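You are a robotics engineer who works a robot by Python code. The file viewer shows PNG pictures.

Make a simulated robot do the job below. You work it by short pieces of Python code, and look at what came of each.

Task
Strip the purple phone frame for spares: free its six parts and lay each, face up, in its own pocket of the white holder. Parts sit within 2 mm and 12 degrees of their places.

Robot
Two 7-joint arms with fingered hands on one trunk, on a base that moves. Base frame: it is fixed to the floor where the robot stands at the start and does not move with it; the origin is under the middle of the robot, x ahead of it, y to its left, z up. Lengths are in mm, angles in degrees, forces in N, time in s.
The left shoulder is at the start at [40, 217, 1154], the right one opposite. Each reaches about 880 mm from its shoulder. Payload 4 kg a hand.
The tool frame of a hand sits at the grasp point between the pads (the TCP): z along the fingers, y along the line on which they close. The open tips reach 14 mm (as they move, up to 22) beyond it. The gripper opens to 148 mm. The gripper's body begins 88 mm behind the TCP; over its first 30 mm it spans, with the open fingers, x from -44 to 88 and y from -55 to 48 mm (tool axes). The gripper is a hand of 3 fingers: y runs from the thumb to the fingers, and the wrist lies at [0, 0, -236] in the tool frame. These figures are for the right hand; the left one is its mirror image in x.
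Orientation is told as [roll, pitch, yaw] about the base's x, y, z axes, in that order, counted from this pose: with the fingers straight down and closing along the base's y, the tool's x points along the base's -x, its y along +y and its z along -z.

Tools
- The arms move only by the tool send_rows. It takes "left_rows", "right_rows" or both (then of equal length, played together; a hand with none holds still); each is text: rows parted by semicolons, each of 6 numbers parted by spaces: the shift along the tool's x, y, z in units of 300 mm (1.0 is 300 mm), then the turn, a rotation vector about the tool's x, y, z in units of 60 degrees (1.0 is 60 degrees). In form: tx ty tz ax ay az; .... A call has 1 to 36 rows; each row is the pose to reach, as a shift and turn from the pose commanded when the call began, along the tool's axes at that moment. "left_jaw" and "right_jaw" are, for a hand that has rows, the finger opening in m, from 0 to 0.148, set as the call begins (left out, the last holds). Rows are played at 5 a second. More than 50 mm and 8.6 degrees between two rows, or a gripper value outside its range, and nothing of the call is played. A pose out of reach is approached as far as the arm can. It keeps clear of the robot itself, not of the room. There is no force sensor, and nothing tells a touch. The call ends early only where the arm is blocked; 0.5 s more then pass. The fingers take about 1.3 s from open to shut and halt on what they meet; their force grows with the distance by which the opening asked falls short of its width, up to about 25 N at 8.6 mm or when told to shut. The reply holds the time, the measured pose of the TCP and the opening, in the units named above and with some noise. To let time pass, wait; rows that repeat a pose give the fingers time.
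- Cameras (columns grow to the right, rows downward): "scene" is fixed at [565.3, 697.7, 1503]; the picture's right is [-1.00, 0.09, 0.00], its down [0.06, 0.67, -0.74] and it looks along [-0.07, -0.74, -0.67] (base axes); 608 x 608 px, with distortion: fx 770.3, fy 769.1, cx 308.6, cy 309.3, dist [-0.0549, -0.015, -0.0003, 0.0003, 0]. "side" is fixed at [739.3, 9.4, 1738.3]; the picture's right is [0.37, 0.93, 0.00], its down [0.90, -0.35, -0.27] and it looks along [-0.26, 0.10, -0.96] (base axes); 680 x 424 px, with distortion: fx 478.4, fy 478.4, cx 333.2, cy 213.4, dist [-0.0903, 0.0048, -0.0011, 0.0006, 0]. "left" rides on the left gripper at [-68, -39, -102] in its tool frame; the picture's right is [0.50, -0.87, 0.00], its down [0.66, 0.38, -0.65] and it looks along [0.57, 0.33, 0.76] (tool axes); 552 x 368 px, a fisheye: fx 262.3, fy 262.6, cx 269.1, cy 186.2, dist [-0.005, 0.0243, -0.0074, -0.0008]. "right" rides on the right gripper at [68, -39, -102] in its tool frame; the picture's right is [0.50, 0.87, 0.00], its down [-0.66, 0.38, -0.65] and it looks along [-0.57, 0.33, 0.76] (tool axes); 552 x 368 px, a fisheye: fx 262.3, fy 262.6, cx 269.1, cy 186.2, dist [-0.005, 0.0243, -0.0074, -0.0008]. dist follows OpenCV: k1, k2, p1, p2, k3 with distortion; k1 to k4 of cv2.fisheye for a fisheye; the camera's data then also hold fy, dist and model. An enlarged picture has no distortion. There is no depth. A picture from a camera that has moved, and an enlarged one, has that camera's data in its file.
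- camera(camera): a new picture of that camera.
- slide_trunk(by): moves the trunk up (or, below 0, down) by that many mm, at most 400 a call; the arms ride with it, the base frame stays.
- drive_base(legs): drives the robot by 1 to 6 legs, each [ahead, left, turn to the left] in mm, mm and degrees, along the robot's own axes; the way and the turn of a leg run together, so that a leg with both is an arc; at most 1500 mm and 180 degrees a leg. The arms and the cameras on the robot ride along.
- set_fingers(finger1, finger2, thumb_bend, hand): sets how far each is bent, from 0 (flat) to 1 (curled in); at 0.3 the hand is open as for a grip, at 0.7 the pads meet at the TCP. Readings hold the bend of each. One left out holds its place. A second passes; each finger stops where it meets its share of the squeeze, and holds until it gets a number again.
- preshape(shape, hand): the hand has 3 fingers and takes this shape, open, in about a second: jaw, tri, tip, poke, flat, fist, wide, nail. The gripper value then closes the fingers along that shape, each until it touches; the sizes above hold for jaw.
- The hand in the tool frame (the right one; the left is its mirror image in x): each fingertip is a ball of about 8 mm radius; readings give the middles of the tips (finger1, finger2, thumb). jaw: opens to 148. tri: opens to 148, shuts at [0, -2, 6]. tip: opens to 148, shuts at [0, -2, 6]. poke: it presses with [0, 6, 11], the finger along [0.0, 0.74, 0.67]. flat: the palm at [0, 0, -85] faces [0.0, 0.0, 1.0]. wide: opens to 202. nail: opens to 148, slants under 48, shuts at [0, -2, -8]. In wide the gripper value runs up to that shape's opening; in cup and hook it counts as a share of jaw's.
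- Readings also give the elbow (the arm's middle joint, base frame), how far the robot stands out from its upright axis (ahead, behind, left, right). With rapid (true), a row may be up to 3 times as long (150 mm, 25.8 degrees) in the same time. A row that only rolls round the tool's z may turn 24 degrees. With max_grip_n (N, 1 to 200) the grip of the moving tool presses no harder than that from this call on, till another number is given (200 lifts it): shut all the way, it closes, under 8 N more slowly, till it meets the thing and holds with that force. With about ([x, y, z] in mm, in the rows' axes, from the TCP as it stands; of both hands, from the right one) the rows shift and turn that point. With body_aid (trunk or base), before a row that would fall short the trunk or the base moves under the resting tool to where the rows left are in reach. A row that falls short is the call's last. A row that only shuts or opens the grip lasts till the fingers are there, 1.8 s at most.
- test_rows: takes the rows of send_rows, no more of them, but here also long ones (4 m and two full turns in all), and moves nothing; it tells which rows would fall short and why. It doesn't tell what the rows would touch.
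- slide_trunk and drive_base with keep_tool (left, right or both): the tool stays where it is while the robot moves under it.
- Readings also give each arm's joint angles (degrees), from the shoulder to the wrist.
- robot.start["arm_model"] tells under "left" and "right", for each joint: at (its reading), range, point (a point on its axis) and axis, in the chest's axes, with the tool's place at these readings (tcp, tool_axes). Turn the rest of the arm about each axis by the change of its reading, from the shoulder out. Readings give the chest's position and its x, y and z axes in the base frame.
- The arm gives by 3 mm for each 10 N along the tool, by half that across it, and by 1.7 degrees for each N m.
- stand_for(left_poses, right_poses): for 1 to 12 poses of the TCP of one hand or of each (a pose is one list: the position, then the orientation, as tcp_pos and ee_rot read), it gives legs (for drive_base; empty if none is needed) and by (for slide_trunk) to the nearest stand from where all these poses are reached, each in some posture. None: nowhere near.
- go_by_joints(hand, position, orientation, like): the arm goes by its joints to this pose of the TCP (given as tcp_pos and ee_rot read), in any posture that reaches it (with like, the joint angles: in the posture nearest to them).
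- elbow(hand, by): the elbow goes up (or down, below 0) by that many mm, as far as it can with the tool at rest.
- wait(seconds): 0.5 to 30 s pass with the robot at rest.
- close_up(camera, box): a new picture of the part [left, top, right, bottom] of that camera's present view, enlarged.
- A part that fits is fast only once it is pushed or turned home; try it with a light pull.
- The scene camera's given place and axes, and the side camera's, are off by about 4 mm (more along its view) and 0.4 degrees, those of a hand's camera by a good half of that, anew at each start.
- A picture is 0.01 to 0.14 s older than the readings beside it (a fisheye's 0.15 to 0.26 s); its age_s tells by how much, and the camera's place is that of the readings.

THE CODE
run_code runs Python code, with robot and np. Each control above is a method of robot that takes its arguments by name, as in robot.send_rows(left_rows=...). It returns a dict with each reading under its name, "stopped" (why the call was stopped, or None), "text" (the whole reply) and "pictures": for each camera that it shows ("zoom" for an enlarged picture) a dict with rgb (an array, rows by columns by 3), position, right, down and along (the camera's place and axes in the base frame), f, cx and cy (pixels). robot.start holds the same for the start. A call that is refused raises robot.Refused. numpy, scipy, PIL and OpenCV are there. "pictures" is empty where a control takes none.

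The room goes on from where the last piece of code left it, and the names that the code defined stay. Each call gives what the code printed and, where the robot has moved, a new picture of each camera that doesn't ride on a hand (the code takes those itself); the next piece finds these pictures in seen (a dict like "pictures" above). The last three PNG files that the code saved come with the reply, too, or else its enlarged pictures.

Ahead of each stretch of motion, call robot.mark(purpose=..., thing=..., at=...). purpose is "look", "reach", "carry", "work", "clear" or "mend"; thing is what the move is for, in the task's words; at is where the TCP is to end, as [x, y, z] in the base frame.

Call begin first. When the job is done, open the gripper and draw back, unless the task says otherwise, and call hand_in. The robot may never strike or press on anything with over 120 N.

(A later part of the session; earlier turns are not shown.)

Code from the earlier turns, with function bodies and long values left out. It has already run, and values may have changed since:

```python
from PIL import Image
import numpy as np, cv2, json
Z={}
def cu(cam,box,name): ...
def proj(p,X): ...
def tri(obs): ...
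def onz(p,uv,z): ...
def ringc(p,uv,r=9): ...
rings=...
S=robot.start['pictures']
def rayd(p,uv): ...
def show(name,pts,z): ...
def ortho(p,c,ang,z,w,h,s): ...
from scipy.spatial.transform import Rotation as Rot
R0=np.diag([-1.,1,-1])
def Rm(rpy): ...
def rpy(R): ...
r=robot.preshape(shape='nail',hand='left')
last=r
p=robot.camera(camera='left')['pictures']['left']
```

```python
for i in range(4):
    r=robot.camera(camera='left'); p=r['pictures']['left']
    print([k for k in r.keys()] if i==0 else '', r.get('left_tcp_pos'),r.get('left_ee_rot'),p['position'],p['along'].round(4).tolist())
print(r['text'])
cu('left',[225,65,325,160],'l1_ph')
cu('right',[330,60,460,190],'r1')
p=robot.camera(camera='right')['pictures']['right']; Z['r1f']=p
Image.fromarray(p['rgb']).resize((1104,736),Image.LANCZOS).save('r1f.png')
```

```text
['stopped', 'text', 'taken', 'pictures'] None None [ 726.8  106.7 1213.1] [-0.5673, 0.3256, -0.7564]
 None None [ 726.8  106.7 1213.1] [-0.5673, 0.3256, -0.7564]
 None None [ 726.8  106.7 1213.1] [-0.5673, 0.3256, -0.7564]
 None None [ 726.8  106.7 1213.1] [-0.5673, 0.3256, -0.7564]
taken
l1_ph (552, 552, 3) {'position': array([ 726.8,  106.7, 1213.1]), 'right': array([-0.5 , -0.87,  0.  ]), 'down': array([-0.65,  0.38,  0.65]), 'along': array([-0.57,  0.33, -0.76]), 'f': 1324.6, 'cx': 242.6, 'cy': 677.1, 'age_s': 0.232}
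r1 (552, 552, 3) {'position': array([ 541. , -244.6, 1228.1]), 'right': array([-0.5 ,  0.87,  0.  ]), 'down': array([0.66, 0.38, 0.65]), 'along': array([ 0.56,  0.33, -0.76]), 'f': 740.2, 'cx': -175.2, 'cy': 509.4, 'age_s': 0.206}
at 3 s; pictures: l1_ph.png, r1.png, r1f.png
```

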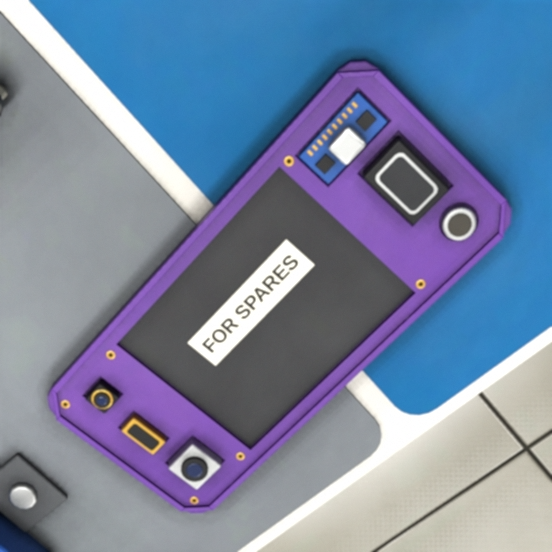

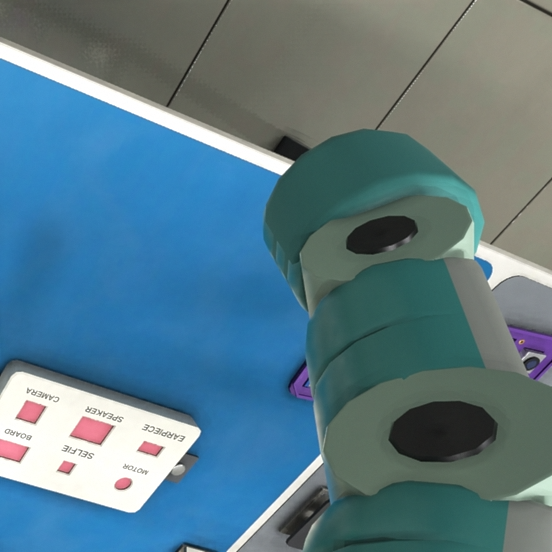

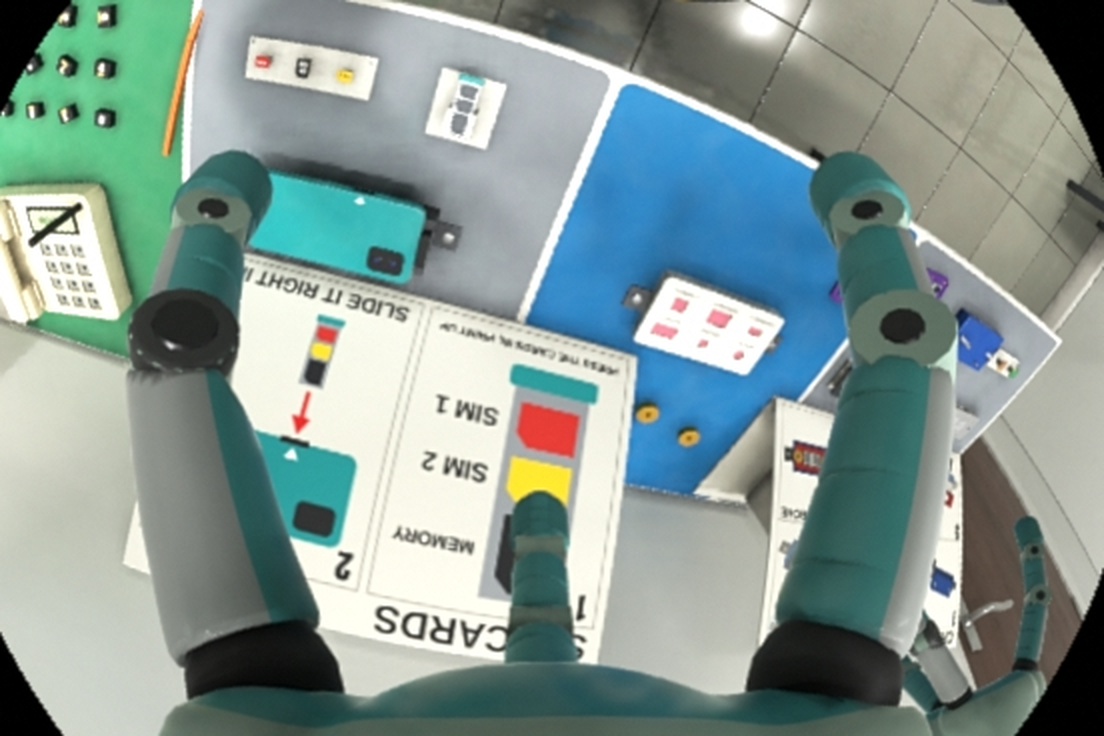

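```python
CMD={'p':np.array([658.7,147.5,1112.]),'R':Rm([-0.1,0.1,0.0])}
LOG=[]
def rows_for(poses):
    out=[]
    for P,R in poses:
        t=CMD['R'].T@(np.asarray(P,float)-CMD['p'])/300
        a=Rot.from_matrix(CMD['R'].T@R).as_rotvec(degrees=True)/60
        out.append(' '.join('%.6f'%x for x in list(t)+list(a)))
    return '; '.join(out)
def slerp(Ra,Rb,s): return Ra@Rot.from_rotvec(Rot.from_matrix(Ra.T@Rb).as_rotvec()*s).as_matrix()
def line(P,R,n,p0=None,Ra=None,ease=True):
    p0=CMD['p'] if p0 is None else p0; Ra=CMD['R'] if Ra is None else Ra
    o=[]
    for i in range(1,n+1):
        s=i/n
        if ease: s=0.5*s+0.5*(0.5-0.5*np.cos(np.pi*s))
        o.append((p0+(np.asarray(P,float)-p0)*s,slerp(Ra,R,s)))
    return o
def play(poses,jaw=None,**kw):
    global last
    a=dict(left_rows=rows_for(poses),**kw)
    if jaw is not None: a['left_jaw']=jaw/1000
    r=robot.send_rows(**a)
    CMD['p']=np.array(poses[-1][0],float);CMD['R']=poses[-1][1].copy()
    last=r
    LOG.append((CMD['p'].copy(),CMD['R'].copy(),{k:v for k,v in r.items() if k!='pictures'}))
    print('t',r['time_s'],'stopped',r['stopped'],'cmd',CMD['p'],rpy(CMD['R']),'meas',r['left_tcp_pos'],r['left_ee_rot'],'open',r['left_opening'],'\n tips',r['left_fingertips'],'bend',r['left_bend'],'j',r['left_joint angles'],'chest',r['chest position'])
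    return r
path=line([521,241,880],Rm([0,0,17]),10)
print(robot.test_rows(left_rows=rows_for(path))['text'])
robot.mark(purpose='reach',thing='camera module',at=[521,241,880])
r=play(path,jaw=23)
print(r['text'])
p=robot.camera(camera='left')['pictures']['left']; Z['l2']=p
Image.fromarray(p['rgb']).resize((1104,736),Image.LANCZOS).save('l2.png')
```

```text
every row is in reach
left fingertips at the last pose, as now bent (base frame): [[576.0, 299.0, 876.0], [440.0, 258.0, 876.0], [544.0, 161.0, 876.0]]
t 6.2 stopped None cmd [521. 241. 880.] [ 0.  0. 17.] meas [519.9, 238.2, 880.5] [0.1, 0.1, 17.0] open 22.3 
 tips [[-17.6, 8.8, -8.1], [17.2, 10.9, -7.4], [0.7, -20.7, -8.2]] bend [0.69, 0.69, 0.57] j [90.3, 78.1, -97.6, 124.6, -125.5, 101.0, -57.6] chest [163.7, -148.4, 1153.7]
time_s: 6.2
left_tcp_pos: [519.9, 238.2, 880.5]
left_ee_rot: [0.1, 0.1, 17.0]
left_opening: 22.3
left_shape: nail
left_bend: [0.69, 0.69, 0.57]
left_fingertips: [[-17.6, 8.8, -8.1], [17.2, 10.9, -7.4], [0.7, -20.7, -8.2]]
left_joint angles: [90.3, 78.1, -97.6, 124.6, -125.5, 101.0, -57.6]
left_elbow: [306.1, 415.2, 1153.9]
right_tcp_pos: [609.3, -204.4, 1125.9]
right_ee_rot: [0.1, 0.2, -0.2]
right_opening: 148.2
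right_shape: jaw
right_bend: [0.3, 0.3, 0.3]
right_fingertips: [[71.0, 40.9, 6.8], [-70.0, 41.6, 5.0], [0.2, -81.9, 5.8]]
right_joint angles: [113.5, 20.2, -84.3, 94.8, -111.2, 126.4, 123.5]
right_elbow: [521.6, -463.0, 1300.4]
left joints allow a turn about the tool's z of: [120.0, -230.0]
trunk travel left (down, up): [-325.0, 181.0]
robot x, y, heading: [159.3, -148.3, 0.0]
stands out: [533.0, 276.0, 639.0, 376.0]
chest position: [163.7, -148.4, 1153.7]
chest axes: [[1.0, -0.0004, -0.0039], [0.0004, 1.0, -0.0015], [0.0039, 0.0015, 1.0]]
at 6 s; pictures: scene, side, l2.png
```

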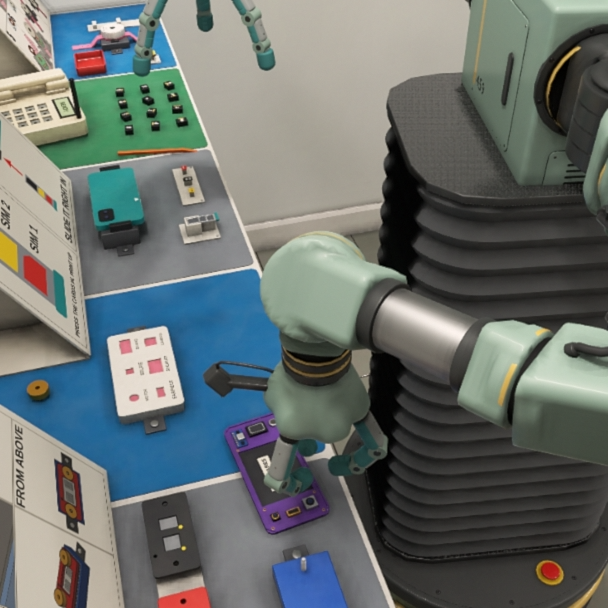

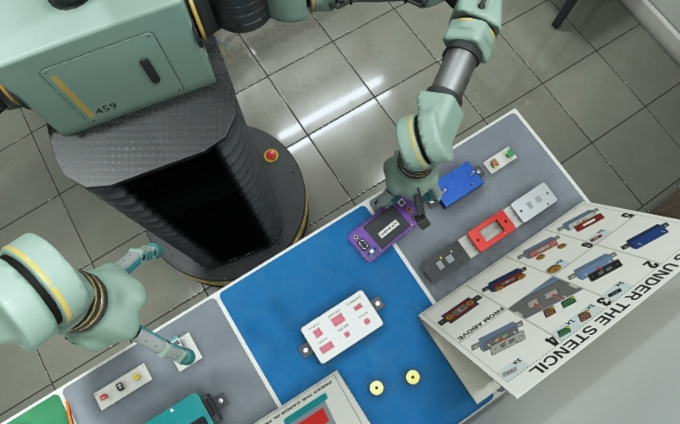

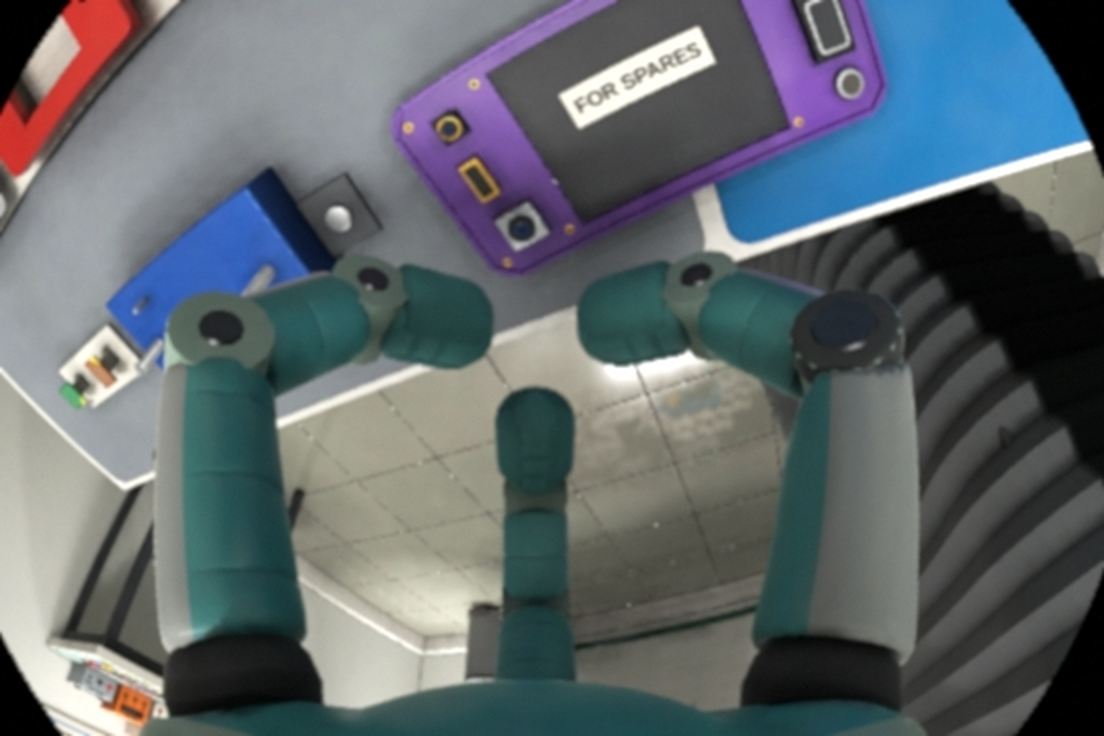

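```python
cu('left',[175,105,365,260],'l2_tips')
cu('scene',[255,420,395,540],'s2_tips')
cu('left',[190,35,305,145],'l2_ph')
```

```text
l2_tips (552, 552, 3) {'position': array([595.2, 220.9, 983. ]), 'right': array([-0.23, -0.97,  0.  ]), 'down': array([-0.74,  0.17,  0.65]), 'along': array([-0.64,  0.15, -0.76]), 'f': 703.5, 'cx': 273.1, 'cy': 287.3, 'age_s': 0.243}
s2_tips (608, 608, 3) {'position': array([ 565.3,  697.7, 1503. ]), 'right': array([-1.  ,  0.09,  0.  ]), 'down': array([ 0.06,  0.67, -0.74]), 'along': array([-0.07, -0.74, -0.67]), 'f': 3325.9, 'cx': 232.8, 'cy': -437.6, 'age_s': 0.094}
l2_ph (552, 552, 3) {'position': array([595.2, 220.9, 983. ]), 'right': array([-0.23, -0.97,  0.  ]), 'down': array([-0.74,  0.17,  0.65]), 'along': array([-0.64,  0.15, -0.76]), 'f': 1074.5, 'cx': 381.3, 'cy': 722.0, 'age_s': 0.243}
at 6 s; pictures: l2_tips.png, s2_tips.png, l2_ph.png
```

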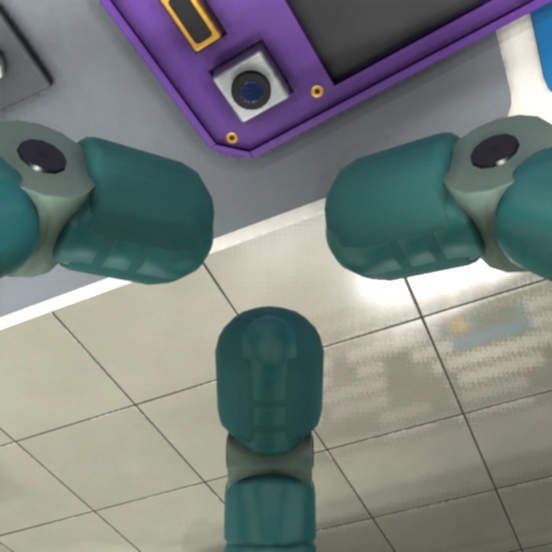

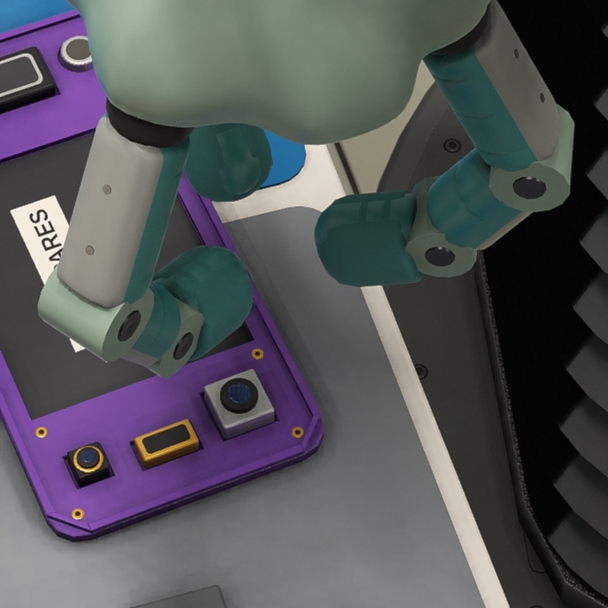

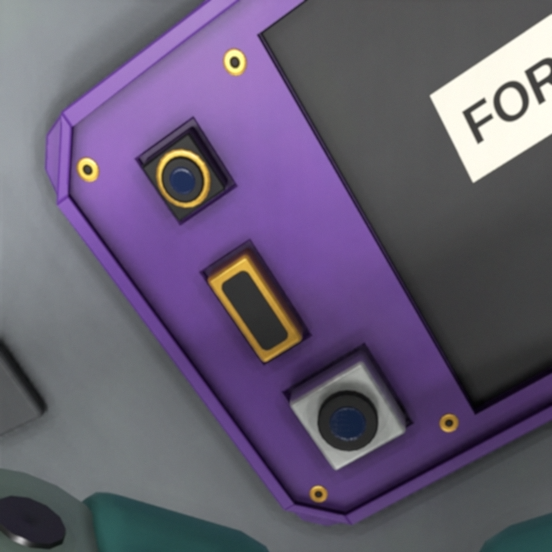

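```python
cu('scene',[315,425,385,495],'s2_tipa')
cu('scene',[235,15,300,80],'s2_rtip')
cu('left',[280,115,370,195],'l2_tipb')
```

```text
s2_tipa (608, 608, 3) {'position': array([ 565.3,  697.7, 1503. ]), 'right': array([-1.  ,  0.09,  0.  ]), 'down': array([ 0.06,  0.67, -0.74]), 'along': array([-0.07, -0.74, -0.67]), 'f': 6624.4, 'cx': -53.5, 'cy': -998.1, 'age_s': 0.094}
s2_rtip (608, 608, 3) {'position': array([ 565.3,  697.7, 1503. ]), 'right': array([-1.  ,  0.09,  0.  ]), 'down': array([ 0.06,  0.67, -0.74]), 'along': array([-0.07, -0.74, -0.67]), 'f': 7030.6, 'cx': 682.5, 'cy': 2714.2, 'age_s': 0.094}
l2_tipb (552, 552, 3) {'position': array([595.2, 220.9, 983. ]), 'right': array([-0.23, -0.97,  0.  ]), 'down': array([-0.74,  0.17,  0.65]), 'along': array([-0.64,  0.15, -0.76]), 'f': 1474.7, 'cx': -61.3, 'cy': 465.9, 'age_s': 0.243}
at 6 s; pictures: s2_tipa.png, s2_rtip.png, l2_tipb.png
```

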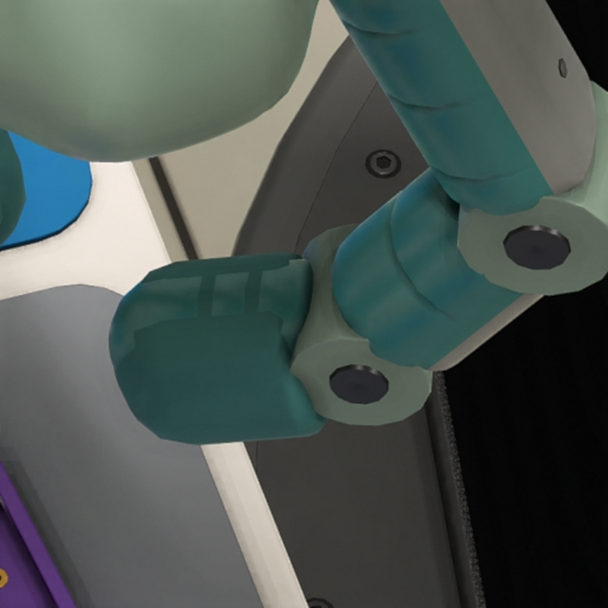

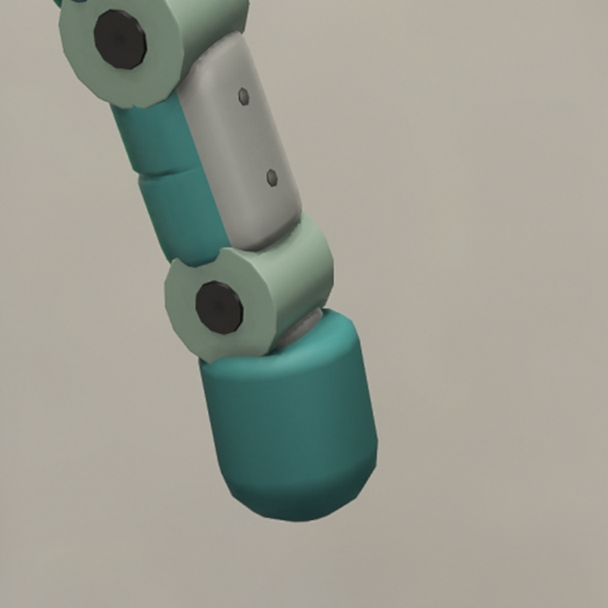

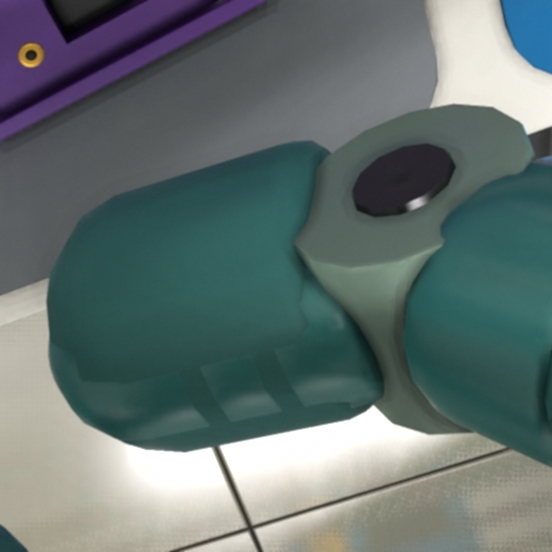

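```python
from scipy.optimize import least_squares
cu('left',[205,0,440,140],'l2_all')
cu('left',[375,5,445,75],'l2_B')
cu('left',[195,35,265,105],'l2_EF')
cu('left',[230,85,300,145],'l2_CD')
for n in ['l2_B','l2_EF','l2_CD']: pass
rings['l1_ph']={k:ringc(Z['l1_ph'],v,9) for k,v in dict(A=(288,161),B=(420,284),C=(240,456),D=(194,500),E=(110,355),F=(65,404)).items()}
rings['l2_ph']={k:ringc(Z['l2_ph'],v,16) for k,v in dict(C=(449,423),D=(318,494),E=(234,62),F=(88,169)).items()}
XB=tri([(Z['l1_ph'],rings['l1_ph']['B']),(Z['s_ph'],rings['s_ph']['B'])])[0]
print(proj(Z['l2_B'],XB))
for k in 'CDEF': print(k,*tri([(Z[n],rings[n][k]) for n in ['l1_ph','l2_ph','l_ph'] if k in rings[n]]))
```

```text
l2_all (552, 552, 3) {'position': array([595.2, 220.9, 983. ]), 'right': array([-0.23, -0.97,  0.  ]), 'down': array([-0.74,  0.17,  0.65]), 'along': array([-0.64,  0.15, -0.76]), 'f': 439.3, 'cx': 132.5, 'cy': 543.6, 'age_s': 0.243}
l2_B (552, 552, 3) {'position': array([595.2, 220.9, 983. ]), 'right': array([-0.23, -0.97,  0.  ]), 'down': array([-0.74,  0.17,  0.65]), 'along': array([-0.64,  0.15, -0.76]), 'f': 1040.0, 'cx': -472.1, 'cy': 1050.1, 'age_s': 0.243}
l2_EF (552, 552, 3) {'position': array([595.2, 220.9, 983. ]), 'right': array([-0.23, -0.97,  0.  ]), 'down': array([-0.74,  0.17,  0.65]), 'along': array([-0.64,  0.15, -0.76]), 'f': 1579.6, 'cx': 548.0, 'cy': 1056.8, 'age_s': 0.243}
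l2_CD (552, 552, 3) {'position': array([595.2, 220.9, 983. ]), 'right': array([-0.23, -0.97,  0.  ]), 'down': array([-0.74,  0.17,  0.65]), 'along': array([-0.64,  0.15, -0.76]), 'f': 1949.3, 'cx': 308.6, 'cy': 828.8, 'age_s': 0.243}
[109.58 471.28]
C [521.4  226.01 825.36] [1.08 1.69 0.69]
D [514.28 248.81 825.93] [1.33 1.73 0.46]
E [572.83 245.19 818.14] [0.67 0.67]
F [567.59 266.13 825.6 ] [1.19 1.64 0.55]
at 6 s; pictures: l2_B.png, l2_EF.png, l2_CD.png
```

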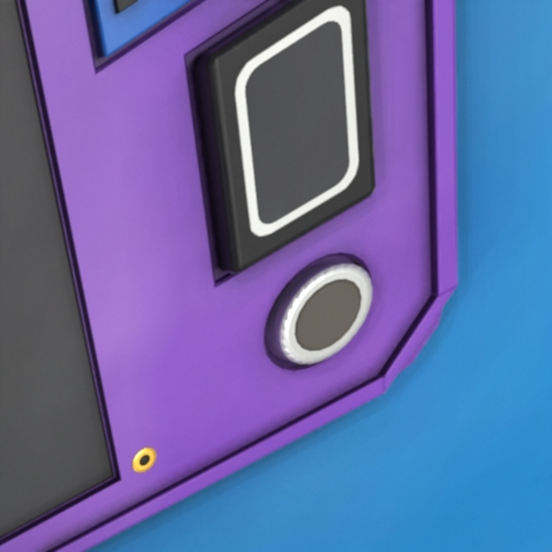

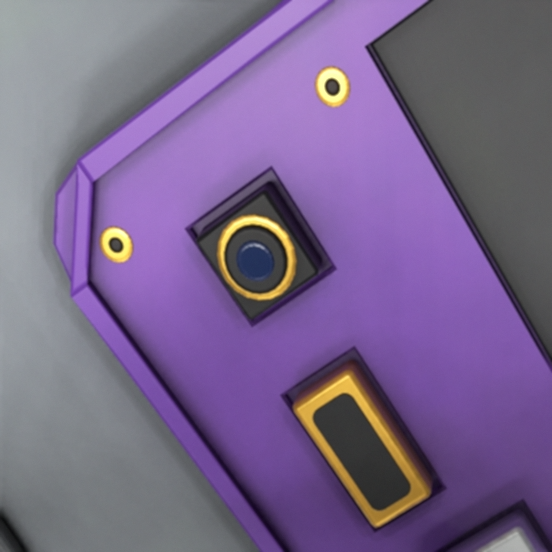

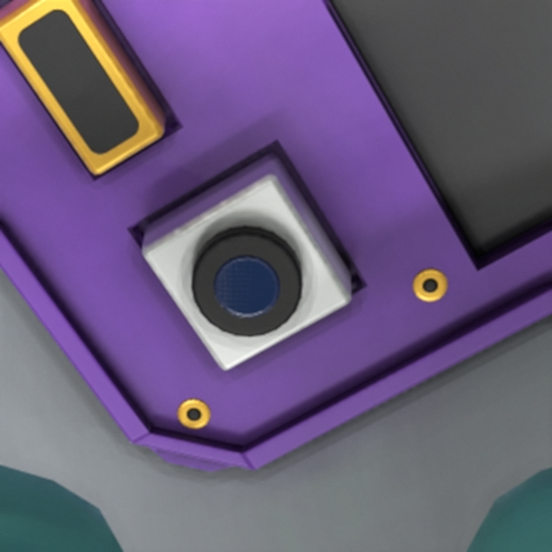

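```python
cu('left',[80,115,210,200],'l2_f1')
cu('left',[325,115,460,200],'l2_th')
cu('scene',[258,455,320,505],'s2_f1')
```

```text
l2_f1 (552, 552, 3) {'position': array([595.2, 220.9, 983. ]), 'right': array([-0.23, -0.97,  0.  ]), 'down': array([-0.74,  0.17,  0.65]), 'along': array([-0.64,  0.15, -0.76]), 'f': 820.1, 'cx': 740.1, 'cy': 388.9, 'age_s': 0.243}
l2_th (552, 552, 3) {'position': array([595.2, 220.9, 983. ]), 'right': array([-0.23, -0.97,  0.  ]), 'down': array([-0.74,  0.17,  0.65]), 'along': array([-0.64,  0.15, -0.76]), 'f': 790.4, 'cx': -171.6, 'cy': 385.2, 'age_s': 0.243}
s2_f1 (608, 608, 3) {'position': array([ 565.3,  697.7, 1503. ]), 'right': array([-1.  ,  0.09,  0.  ]), 'down': array([ 0.06,  0.67, -0.74]), 'along': array([-0.07, -0.74, -0.67]), 'f': 7520.1, 'cx': 496.4, 'cy': -1370.7, 'age_s': 0.094}
at 6 s; pictures: l2_f1.png, l2_th.png, s2_f1.png
```

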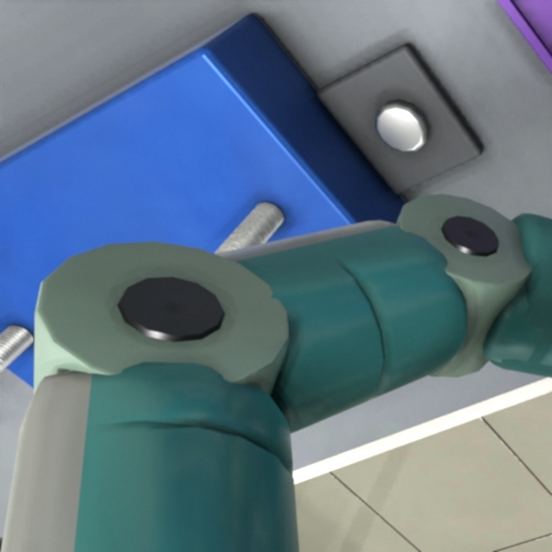

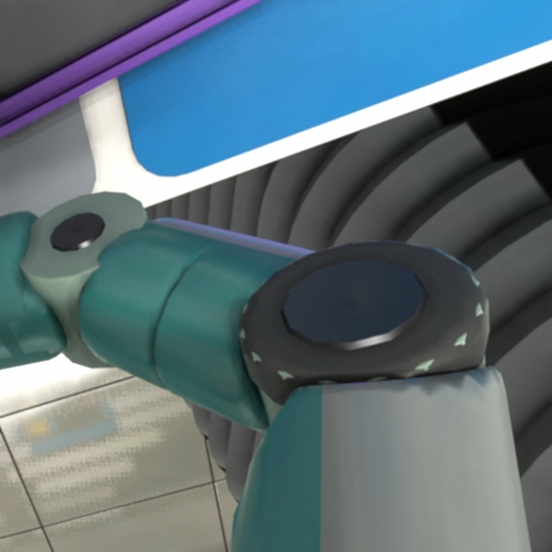

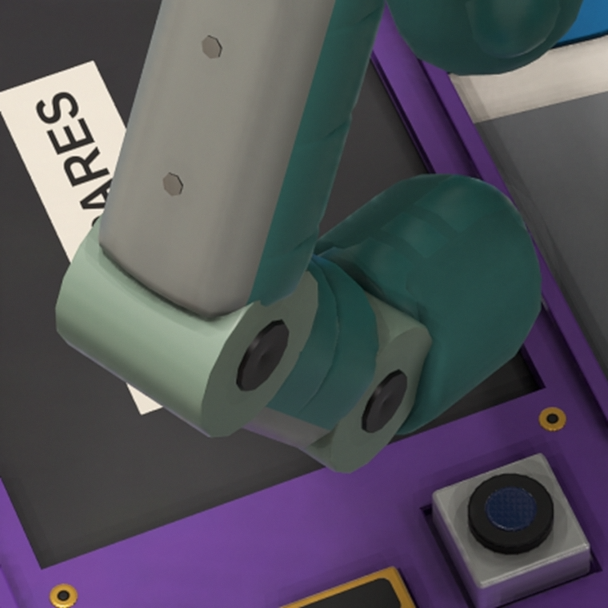

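```python
rings['l2_B']={'B':ringc(Z['l2_B'],(144,460),18)}
rings['l2_EF']={'E':ringc(Z['l2_EF'],(333,86),26),'F':ringc(Z['l2_EF'],(116,245),24)}
rings['l2_CD']={'C':ringc(Z['l2_CD'],(430,285),24),'D':ringc(Z['l2_CD'],(194,413),22)}
rings.pop('l2_ph',None)
def camR(p):
    R=np.stack([p['right'],p['down'],p['along']],1);U,_,Vt=np.linalg.svd(R);return U@Vt
def ncoord(p,uv): return np.array([(uv[0]-p['cx'])/p['f'],(uv[1]-p['cy'])/p['f']])
# nominal left camera in tool frame
CT=np.array([-68,-39,-102.])
_Rt=Rm(last['left_ee_rot']); print('cam in tool',_Rt.T@(Z['l2_CD']['position']-np.array(last['left_tcp_pos'])), (_Rt.T@camR(Z['l2_CD'])).round(4).tolist())
_al=np.array([0.567,0.3255,0.757]);_al/=np.linalg.norm(_al);_ri=np.array([_al[1],-_al[0],0]);_ri/=np.linalg.norm(_ri)
RCT=np.stack([_ri,np.cross(_al,_ri),_al],1);print(RCT.round(4))
shot_of={'s_ph':'S','d_ph':'D','r_ph':'R0','l_ph':'L0','l1_ph':'L1','l2_B':'L2','l2_EF':'L2','l2_CD':'L2'}
discs=[('l2_f1',(470,236),150,1,'d'),('l2_f1',(171,308),150,1,'p'),('l2_th',(78,231),270,-1,'d'),
       ('s2_f1',(385,401),150,-1,'d'),('s2_f1',(263,355),150,-1,'p'),('s2_tipa',(358,383),30,1,'d'),('s2_tipa',(537,246),30,1,'p')]
def rv(x): return Rot.from_rotvec(np.radians(x)).as_matrix()
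def toolpose_nom(p):
    Rt=camR(p)@RCT.T; return p['position']-Rt@CT,Rt
def campose(name,shot,X):
    p=Z[name]
    if shot[0]=='L':
        t,Rt=toolpose_nom(p); n=X['n'+shot]; t=t+n[:3]; Rt=rv(n[3:])@Rt
        c=X['cL']; return t+Rt@(CT+c[:3]),Rt@rv(c[3:])@RCT
    c=X['c'+shot[0]]; return p['position']+c[:3],rv(c[3:])@camR(p)
spec=dict(cL=(6,[2.3]*3+[.23]*3),cS=(6,[4]*3+[.4]*3),cD=(6,[4]*3+[.4]*3),cR=(6,[2.5]*3+[.3]*3),
 nL0=(6,[.8]*3+[.12]*3),nL1=(6,[.8]*3+[.12]*3),nL2=(6,[.8]*3+[.12]*3),ph=(4,None),rg=(4,None),fd=(3,None),fp=(3,None))
init=dict(ph=[553,195,821,107.3],rg=[-39.5,43.7,67.7,28],fd=[38,9,-15],fp=[60,10,-40])
def phR(X): return rv([0,0,X['ph'][3]])
def ph2w(X,uwz): 
    a=np.radians(X['ph'][3]);L=np.array([np.cos(a),np.sin(a),0]);W=np.array([np.sin(a),-np.cos(a),0])
    uwz=np.asarray(uwz,float)
    return X['ph'][:3]+uwz[...,0:1]*L+uwz[...,1:2]*W+uwz[...,2:3]*np.array([0,0,1.])
def ringloc(X,k):
    u=X['rg'][{'A':0,'B':0,'C':1,'E':1,'D':2,'F':2}[k]];w=X['rg'][3]*(1 if k in 'AEF' else -1)
    return [u,w,0]
def unpack(x):
    X={};i=0
    for k,(n,_) in spec.items(): X[k]=x[i:i+n];i+=n
    return X
def pr(o,R,P):
    d=(P-o)@R;return d[:2]/d[2],d[2]
def res(x,verbose=False):
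    X=unpack(x);r=[]
    for k,(n,s) in spec.items():
        if s is not None: r+=list(X[k]/np.array(s))
    r.append((X['rg'][0]+39.5)/0.01)
    for name in rings:
        o,R=campose(name,shot_of[name],X)
        for k,uv in rings[name].items():
            q,d=pr(o,R,ph2w(X,ringloc(X,k)));e=(q-ncoord(Z[name],uv))*d;r+=list(e/0.1)
            if verbose: print(name,k,e)
    t,Rt=toolpose_nom(Z['l2_CD']);n=X['nL2'];t=t+n[:3];Rt=rv(n[3:])@Rt
    for name,uv,a,s,j in discs:
        a=np.radians(a);g=X['f'+j];P=t+Rt@np.array([g[0]*np.cos(a)-s*g[1]*np.sin(a),g[0]*np.sin(a)+s*g[1]*np.cos(a),g[2]])
        o,R=campose(name,'L2' if name[0]=='l' else 'S',X);q,d=pr(o,R,P);e=(q-ncoord(Z[name],uv))*d;r+=list(e/0.4)
        if verbose: print(name,j,e)
    return np.array(r)
x0=np.concatenate([np.array(init.get(k,np.zeros(n)),float) for k,(n,_) in spec.items()])
sol=least_squares(res,x0);X=unpack(sol.x);res(sol.x,True)
cov=np.linalg.inv(sol.jac.T@sol.jac);SD=unpack(np.sqrt(np.diag(cov)))
for k in X: print(k,X[k],'+-',SD[k])
def corrected(name,shot,X):
    o,R=campose(name,shot,X);q=dict(Z[name]);q['position']=o;q['right'],q['down'],q['along']=R.T;return q
def drawtips(q,t,Rt,tips,rad=8):
    im=q['rgb'].copy()
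    for tp in tips:
        C=t+Rt@np.array(tp);d=C-q['position'];D=np.linalg.norm(d);d/=D
        a=np.cross(d,[0,0,1]);a/=np.linalg.norm(a);b=np.cross(d,a);th=np.linspace(0,2*np.pi,60)[:,None]
        uv=proj(q,C+rad*(np.cos(th)*a+np.sin(th)*b))
        cv2.polylines(im,[np.round(uv*16).astype(np.int32)],True,(255,255,0),1,cv2.LINE_AA,4)
    return im
t,Rt=toolpose_nom(Z['l2_CD']);n=X['nL2'];t=t+n[:3];Rt=rv(n[3:])@Rt
print('tool',t,rpy(Rt))
Image.fromarray(drawtips(corrected('l2_tips','L2',X),t,Rt,last['left_fingertips'])).save('a.png')
Image.fromarray(drawtips(corrected('s2_tips','S',X),t,Rt,last['left_fingertips'])).save('b.png')
```

```text
cam in tool [ -66.77  -38.38 -102.68] [[0.5011, 0.6551, 0.5655], [-0.8654, 0.3807, 0.3257], [-0.0019, -0.6526, 0.7577]]
[[ 0.5   0.66  0.57]
 [-0.87  0.38  0.33]
 [ 0.   -0.65  0.76]]
s_ph A [-0.01  0.18]
s_ph B [0.12 0.1 ]
s_ph C [-0.15 -0.41]
s_ph D [0.16 0.21]
s_ph E [-0.21 -0.42]
s_ph F [0.09 0.3 ]
d_ph A [-0.34  0.42]
d_ph B [-0.32  0.09]
d_ph C [ 1.24 -0.95]
d_ph D [-0.8   1.21]
d_ph E [ 0.58 -0.79]
d_ph F [-0.36  0.02]
r_ph A [0.42 0.2 ]
r_ph B [-0.4 -0.5]
r_ph C [-0.24  0.12]
r_ph D [0.48 0.26]
r_ph E [0.45 0.91]
r_ph F [-0.7  -0.99]
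l_ph C [ 0.25 -0.33]
l_ph D [-0.3   0.16]
l_ph F [0.06 0.17]
l1_ph A [-0.14  0.11]
l1_ph B [0.01 0.13]
l1_ph C [ 0.28 -0.28]
l1_ph D [-0.21  0.15]
l1_ph E [ 0.18 -0.27]
l1_ph F [-0.11  0.18]
l2_B B [-0.23  0.15]
l2_EF E [ 0.16 -0.31]
l2_EF F [-0.32  0.16]
l2_CD C [ 0.5 -0.2]
l2_CD D [-0.14  0.17]
l2_f1 d [ 0.14 -0.37]
l2_f1 p [-0.1   0.09]
l2_th d [0.28 0.64]
s2_f1 d [-0.02 -0.18]
s2_f1 p [-0.18 -0.31]
s2_tipa d [0.04 0.45]
s2_tipa p [-0.03  0.46]
cL [ 3.33  0.4  -0.39 -0.47 -0.01  0.17] +- [0.4  0.38 1.62 0.12 0.12 0.13]
cS [  6.7  -10.22   0.43   0.16   0.2   -0.24] +- [1.93 1.72 2.14 0.12 0.14 0.13]
cD [-6.57 -0.48  4.14  0.33 -0.34  0.11] +- [2.86 2.96 2.32 0.19 0.18 0.13]
cR [ 1.65  4.1  -2.31  0.31 -0.42  0.14] +- [1.37 1.2  1.63 0.11 0.12 0.13]
nL0 [ 0.2  -0.92  0.2  -0.11 -0.02  0.24] +- [0.63 0.62 0.64 0.11 0.11 0.09]
nL1 [-1.43  0.66 -0.62 -0.02  0.11 -0.05] +- [0.61 0.61 0.62 0.1  0.1  0.08]
nL2 [ 1.05  0.27  0.47  0.3   0.03 -0.1 ] +- [0.56 0.57 0.66 0.1  0.11 0.08]
ph [558.71 197.31 830.97 107.74] +- [0.64 0.63 2.   0.12]
rg [-39.5   41.11  65.49  27.6 ] +- [0.01 0.22 0.29 0.08]
fd [ 39.8    8.68 -20.53] +- [0.26 0.59 1.91]
fp [ 57.72   8.88 -48.34] +- [0.32 0.55 1.77]
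tool [519.75 238.76 881.56] [ 0.27  0.03 16.69]
at 6 s; pictures: a.png, b.png
```

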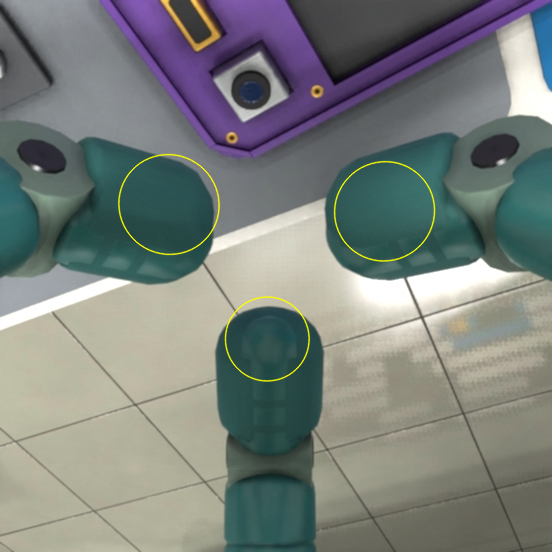

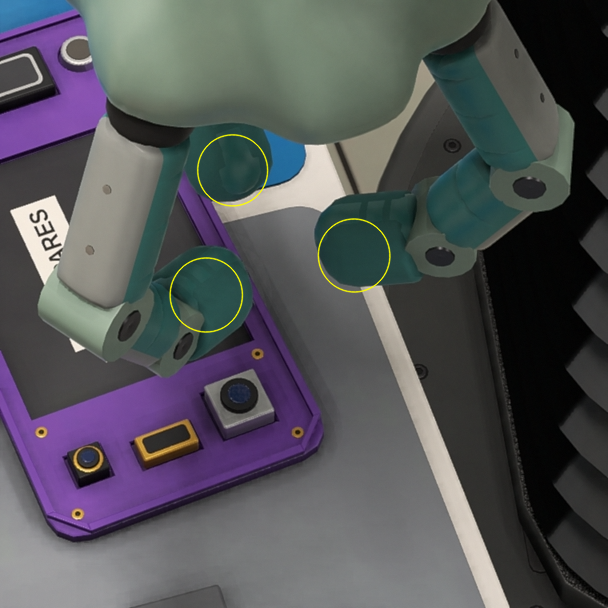

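```python
def ringc2(p,uv,r):
    im=p['rgb'].astype(np.float32);u,v=int(round(uv[0])),int(round(uv[1]))
    y0,y1,x0,x1=max(0,v-r),v+r+1,max(0,u-r),u+r+1
    w=im[y0:y1,x0:x1]; s=(w[...,0]+w[...,1])/2-w[...,2]
    s=cv2.resize(s,None,fx=4,fy=4,interpolation=cv2.INTER_CUBIC)
    bg=np.median(np.r_[s[0],s[-1],s[:,0],s[:,-1]])
    m=(s>bg+(np.percentile(s,98)-bg)*0.62).astype(np.uint8)
    n,lab,st,ce=cv2.connectedComponentsWithStats(m)
    k=1+np.argmax(st[1:,4]);pts=np.argwhere(lab==k)[:,::-1].astype(np.float32)
    h=cv2.convexHull(pts);M=cv2.moments(h)
    return np.array([x0+(M['m10']/M['m00']+0.5)/4-0.5,y0+(M['m01']/M['m00']+0.5)/4-0.5])
rings['d_ph2']={k:proj(Z['d_ph2'],onz(Z['d_ph'],rings['d_ph'][k],820)) for k in 'ABCDEF'};shot_of['d_ph2']='D'
rad={'s_ph':11,'d_ph':8,'d_ph2':11,'r_ph':8,'l_ph':14,'l1_ph':9,'l2_B':18,'l2_EF':27,'l2_CD':24}
tiles=[]
for n in rings:
    for k in rings[n]:
        old=rings[n][k];c=ringc2(Z[n],old,rad[n]);c=ringc2(Z[n],c,rad[n]);rings[n][k]=c
        R_=rad[n];M=np.array([[50/R_,0,50-c[0]*50/R_],[0,50/R_,50-c[1]*50/R_]])
        t=cv2.warpAffine(Z[n]['rgb'],M,(100,100),flags=cv2.INTER_CUBIC);cv2.drawMarker(t,(50,50),(0,255,0),0,8);cv2.putText(t,n+k,(0,10),0,0.4,(255,255,255));tiles.append(t)
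while len(tiles)%10: tiles.append(tiles[0]*0)
Image.fromarray(np.vstack([np.hstack(tiles[i:i+10]) for i in range(0,len(tiles),10)])).save('a.png')
rings.pop('d_ph')
spec['rg']=(12,None);init['rg']=[-39.5,28,-39.5,-28,43.7,-27.5,67.7,-27.5,43.7,28,67.7,28]
def ringloc(X,k):
    i='ABCDEF'.index(k);return [X['rg'][2*i],X['rg'][2*i+1],0]
def res(x,verbose=False):
    X=unpack(x);r=[]
    for k,(n,s) in spec.items():
        if s is not None: r+=list(X[k]/np.array(s))
    g=X['rg'];r+=[(g[0]+g[2]+79)/0.01,(g[1]+g[3])/0.01,(g[1]+g[3]-g[7]-g[11])/0.01]
    for name in rings:
        o,R=campose(name,shot_of[name],X)
        for k,uv in rings[name].items():
            q,d=pr(o,R,ph2w(X,ringloc(X,k)));e=(q-ncoord(Z[name],uv))*d;r+=list(e/0.07)
            if verbose: print(name,k,e)
    t,Rt=toolpose_nom(Z['l2_CD']);n=X['nL2'];t=t+n[:3];Rt=rv(n[3:])@Rt
    for name,uv,a,s,j in discs:
        a=np.radians(a);g=X['f'+j];P=t+Rt@np.array([g[0]*np.cos(a)-s*g[1]*np.sin(a),g[0]*np.sin(a)+s*g[1]*np.cos(a),g[2]])
        o,R=campose(name,'L2' if name[0]=='l' else 'S',X);q,d=pr(o,R,P);e=(q-ncoord(Z[name],uv))*d;r+=list(e/0.5)
        if verbose: print(name,j,e)
    return np.array(r)
x0=np.concatenate([np.array(init.get(k,np.zeros(n)),float) for k,(n,_) in spec.items()])
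sol=least_squares(res,x0);X=unpack(sol.x);res(sol.x,True)
cov=np.linalg.inv(sol.jac.T@sol.jac);SD=unpack(np.sqrt(np.diag(cov)))
for k in X: print(k,X[k],'+-',SD[k])
```

```text
s_ph A [-0.01  0.01]
s_ph B [0.01 0.01]
s_ph C [ 0.02 -0.01]
s_ph D [ 0.01 -0.01]
s_ph E [-0.01 -0.02]
s_ph F [-0.02  0.01]
r_ph A [ 0.   -0.01]
r_ph B [-0.02  0.  ]
r_ph C [0.01 0.01]
r_ph D [-0.01  0.  ]
r_ph E [0. 0.]
r_ph F [ 0.01 -0.  ]
l_ph C [-0.01 -0.  ]
l_ph D [-0.01 -0.  ]
l_ph F [0.02 0.  ]
l1_ph A [0.01 0.01]
l1_ph B [ 0.03 -0.  ]
l1_ph C [-0.01 -0.  ]
l1_ph D [-0.01 -0.01]
l1_ph E [-0.01  0.01]
l1_ph F [0. 0.]
l2_B B [-0.02 -0.  ]
l2_EF E [-0.    0.02]
l2_EF F [-0.01 -0.02]
l2_CD C [ 0.03 -0.02]
l2_CD D [-0.01  0.01]
d_ph2 A [-0.    0.01]
d_ph2 B [0.01 0.  ]
d_ph2 C [ 0.02 -0.02]
d_ph2 D [-0.01 -0.01]
d_ph2 E [-0.    0.02]
d_ph2 F [-0.02 -0.  ]
l2_f1 d [ 0.17 -0.3 ]
l2_f1 p [-0.13  0.12]
l2_th d [0.34 0.55]
s2_f1 d [ 0.01 -0.08]
s2_f1 p [-0.15 -0.12]
s2_tipa d [-0.03  0.35]
s2_tipa p [-0.14  0.33]
cL [ 2.19  0.25  1.01 -0.23  0.12  0.19] +- [0.43 0.39 1.61 0.11 0.12 0.13]
cS [ 3.72 -1.36  1.61 -0.18 -0.02 -0.22] +- [1.79 1.63 1.99 0.1  0.11 0.13]
cD [ 0.77  1.07 -0.6   0.14  0.17 -0.  ] +- [2.77 2.75 2.24 0.17 0.17 0.13]
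cR [ 1.42 -0.47  0.79  0.21 -0.03  0.12] +- [1.27 1.17 1.6  0.09 0.1  0.13]
nL0 [-0.05 -0.07 -0.32 -0.    0.01 -0.01] +- [0.63 0.62 0.6  0.11 0.11 0.08]
nL1 [-0.51  0.1   0.7   0.02  0.06 -0.05] +- [0.61 0.61 0.61 0.1  0.1  0.08]
nL2 [ 0.23  0.03 -0.5   0.08 -0.01  0.08] +- [0.56 0.56 0.65 0.1  0.11 0.08]
ph [558.7  195.02 826.52 107.66] +- [0.62 0.63 1.97 0.12]
rg [-39.49  27.88 -39.51 -27.88  43.19 -27.89  67.12 -27.89  43.22  27.87  67.15  27.89] +- [0.03 0.08 0.03 0.08 0.22 0.08 0.29 0.08 0.22 0.08 0.28 0.08]
fd [ 40.38   9.01 -18.25] +- [0.3  0.72 1.99]
fp [ 58.57   9.36 -46.42] +- [0.37 0.65 1.79]
at 6 s; pictures: a.png
```

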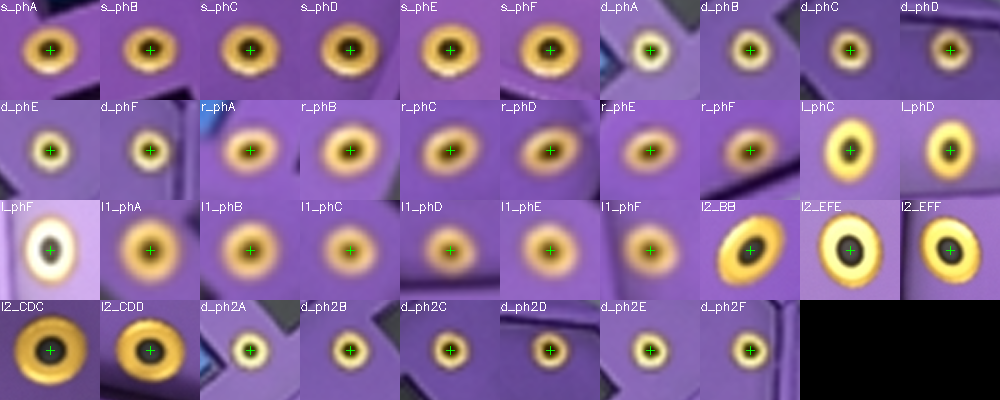

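```python
RING=dict(A=(-39.5,28,0),B=(-39.5,-28,0),C=(43.5,-28,0),D=(67.5,-28,0),E=(43.5,28,0),F=(67.5,28,0))
spec.pop('rg')
def ringloc(X,k): return RING[k]
def res(x,verbose=False):
    X=unpack(x);r=[]
    for k,(n,s) in spec.items():
        if s is not None: r+=list(X[k]/np.array(s))
    for name in rings:
        o,R=campose(name,shot_of[name],X)
        for k,uv in rings[name].items():
            q,d=pr(o,R,ph2w(X,ringloc(X,k)));e=(q-ncoord(Z[name],uv))*d;r+=list(e/0.04)
    t,Rt=toolpose_nom(Z['l2_CD']);n=X['nL2'];t=t+n[:3];Rt=rv(n[3:])@Rt
    for name,uv,a,s,j in discs:
        a=np.radians(a);g=X['f'+j];P=t+Rt@np.array([g[0]*np.cos(a)-s*g[1]*np.sin(a),g[0]*np.sin(a)+s*g[1]*np.cos(a),g[2]])
        o,R=campose(name,'L2' if name[0]=='l' else 'S',X);q,d=pr(o,R,P);e=(q-ncoord(Z[name],uv))*d;r+=list(e/0.5)
    return np.array(r)
x0=np.concatenate([np.array(X[k],float) for k in spec])
sol=least_squares(res,x0);X=unpack(sol.x);print('cost',sol.cost)
cov=np.linalg.inv(sol.jac.T@sol.jac);SD=unpack(np.sqrt(np.diag(cov)))
for k in X: print(k,X[k],'+-',SD[k])
def w2ph(X,P):
    a=np.radians(X['ph'][3]);M=np.array([[np.cos(a),np.sin(a),0],[np.sin(a),-np.cos(a),0],[0,0,1]]);return (np.asarray(P)-X['ph'][:3])@M.T
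def C_(n): return corrected(n,{'s':'S','d':'D','r':'R0'}.get(n[0]) or ('L2' if n.startswith('l2') else 'L1' if n.startswith('l1') else 'L0'),X)
def T(label,*obs):
    P,e=tri([(C_(n),uv) for n,uv in obs]);print(label,w2ph(X,P),e)
T('cam ++',('l2_CD',(143,247)),('s_ph_b',(405,272)));T('cam -+',('l2_CD',(273,174)),('s_ph_b',(364,186)))
T('cam --',('l2_CD',(351,297)),('s_ph_b',(465,152)));T('cam +-',('l2_CD',(226,369)),('s_ph_b',(506,236)))
T('cam lens',('l2_CD',(246,286)),('s_ph_b',(435,200)))
T('ear c',('l2_EF',(362,451)),('s_ph_b',(289,291)))
T('sel lens',('l2_EF',(255,261)),('s_ph_b',(131,327)))
T('sel ring',('l2_EF',(257,257)),('s_ph_b',(132,332)))
T('mot',('l2_B',(328,314)),('s_ph_a',(443,204)),('l1_ph',(458,224)))
T('spk',('l1_ph',(405,182)),('s_ph_a',(298,259)),('l2_B',(296,121)))
T('blk',('l1_ph',(347,146)),('s_ph_a',(161,329)),('r_ph',(97,311)))
T('chip1',('l1_ph',(365,120)),('s_ph_a',(135,293)),('r_ph',(73,307)))
T('chip2',('l1_ph',(324,164)),('s_ph_a',(179,386)),('r_ph',(117,315)))
T('rim in corner',('l2_CD',(244,452)),('s_ph_b',(582,246)))
def ortho_ph(q,c,z,w,h,s):
    U,V=np.meshgrid((np.arange(int(w*s))-w*s/2)/s+c[0],(np.arange(int(h*s))-h*s/2)/s+c[1])
    uv=proj(q,ph2w(X,np.stack([U,V,U*0+z],-1))).astype(np.float32)
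    im=cv2.remap(q['rgb'],uv[...,0],uv[...,1],cv2.INTER_CUBIC)
    for u in range(int(np.ceil((c[0]-w/2)/5))*5,int(c[0]+w/2),5):
        for v in range(int(np.ceil((c[1]-h/2)/5))*5,int(c[1]+h/2),5):
            x,y=int(round((u-c[0]+w/2)*s)),int(round((v-c[1]+h/2)*s));cv2.circle(im,(x,y),1,(0,255,0),-1)
            if u%10==0 and v%10==0: cv2.putText(im,f'{u},{v}',(x+2,y-2),0,0.33,(0,255,0))
    return im
Image.fromarray(np.hstack([ortho_ph(C_('s_ph_a'),(-57,0),0,45,76,11),ortho_ph(C_('l2_ph'),(57,0),0,45,76,11)])).save('a.png')
```

```text
cost 10.900309754760075
cL [ 1.88  0.16  1.85 -0.24  0.16  0.21] +- [0.32 0.32 1.5  0.09 0.1  0.12]
cS [ 4.09 -0.22  3.36 -0.1   0.   -0.24] +- [1.34 0.72 1.62 0.05 0.06 0.12]
cD [3.21 1.91 0.83 0.04 0.29 0.  ] +- [1.83 1.87 1.67 0.11 0.11 0.12]
cR [ 0.34 -1.36  0.55  0.18 -0.05  0.09] +- [0.95 0.74 1.5  0.05 0.05 0.12]
nL0 [-0.17  0.08 -0.11  0.02  0.02 -0.03] +- [0.61 0.6  0.51 0.1  0.1  0.07]
nL1 [-0.14 -0.03  0.98 -0.02  0.06 -0.03] +- [0.53 0.55 0.51 0.09 0.09 0.07]
nL2 [-0.01  0.02 -1.09  0.11  0.01  0.08] +- [0.51 0.52 0.48 0.09 0.1  0.07]
ph [558.59 194.82 824.55 107.66] +- [0.57 0.57 1.48 0.12]
fd [ 40.54   9.08 -17.22] +- [0.27 0.7  1.85]
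fp [ 58.82   9.41 -45.52] +- [0.32 0.61 1.67]
cam ++ [ 61.7  -11.66   2.87] [0.03 0.03]
cam -+ [ 49.12 -11.68   3.43] [0.04 0.04]
cam -- [ 49.17 -24.59   2.8 ] [0.24 0.24]
cam +- [ 61.79 -24.62   2.77] [0.03 0.03]
cam lens [ 55.52 -18.06   5.39] [0.09 0.09]
ear c [58.47  1.96  2.44] [0.08 0.08]
sel lens [56.52 21.02  3.76] [0.08 0.08]
sel ring [56.49 20.98  2.62] [0.02 0.02]
mot [-60.41 -21.76   2.47] [0.08 0.17 0.21]
spk [-58.55  -0.66   3.18] [0.18 0.4  0.22]
blk [-54.45  19.18   3.32] [0.18 0.16 0.25]
chip1 [-62.69  20.13   1.84] [0.15 0.13 0.06]
chip2 [-46.12  20.06   1.94] [0.19 0.23 0.06]
rim in corner [ 65.42 -33.05   0.89] [0.12 0.12]
at 6 s; pictures: a.png
```

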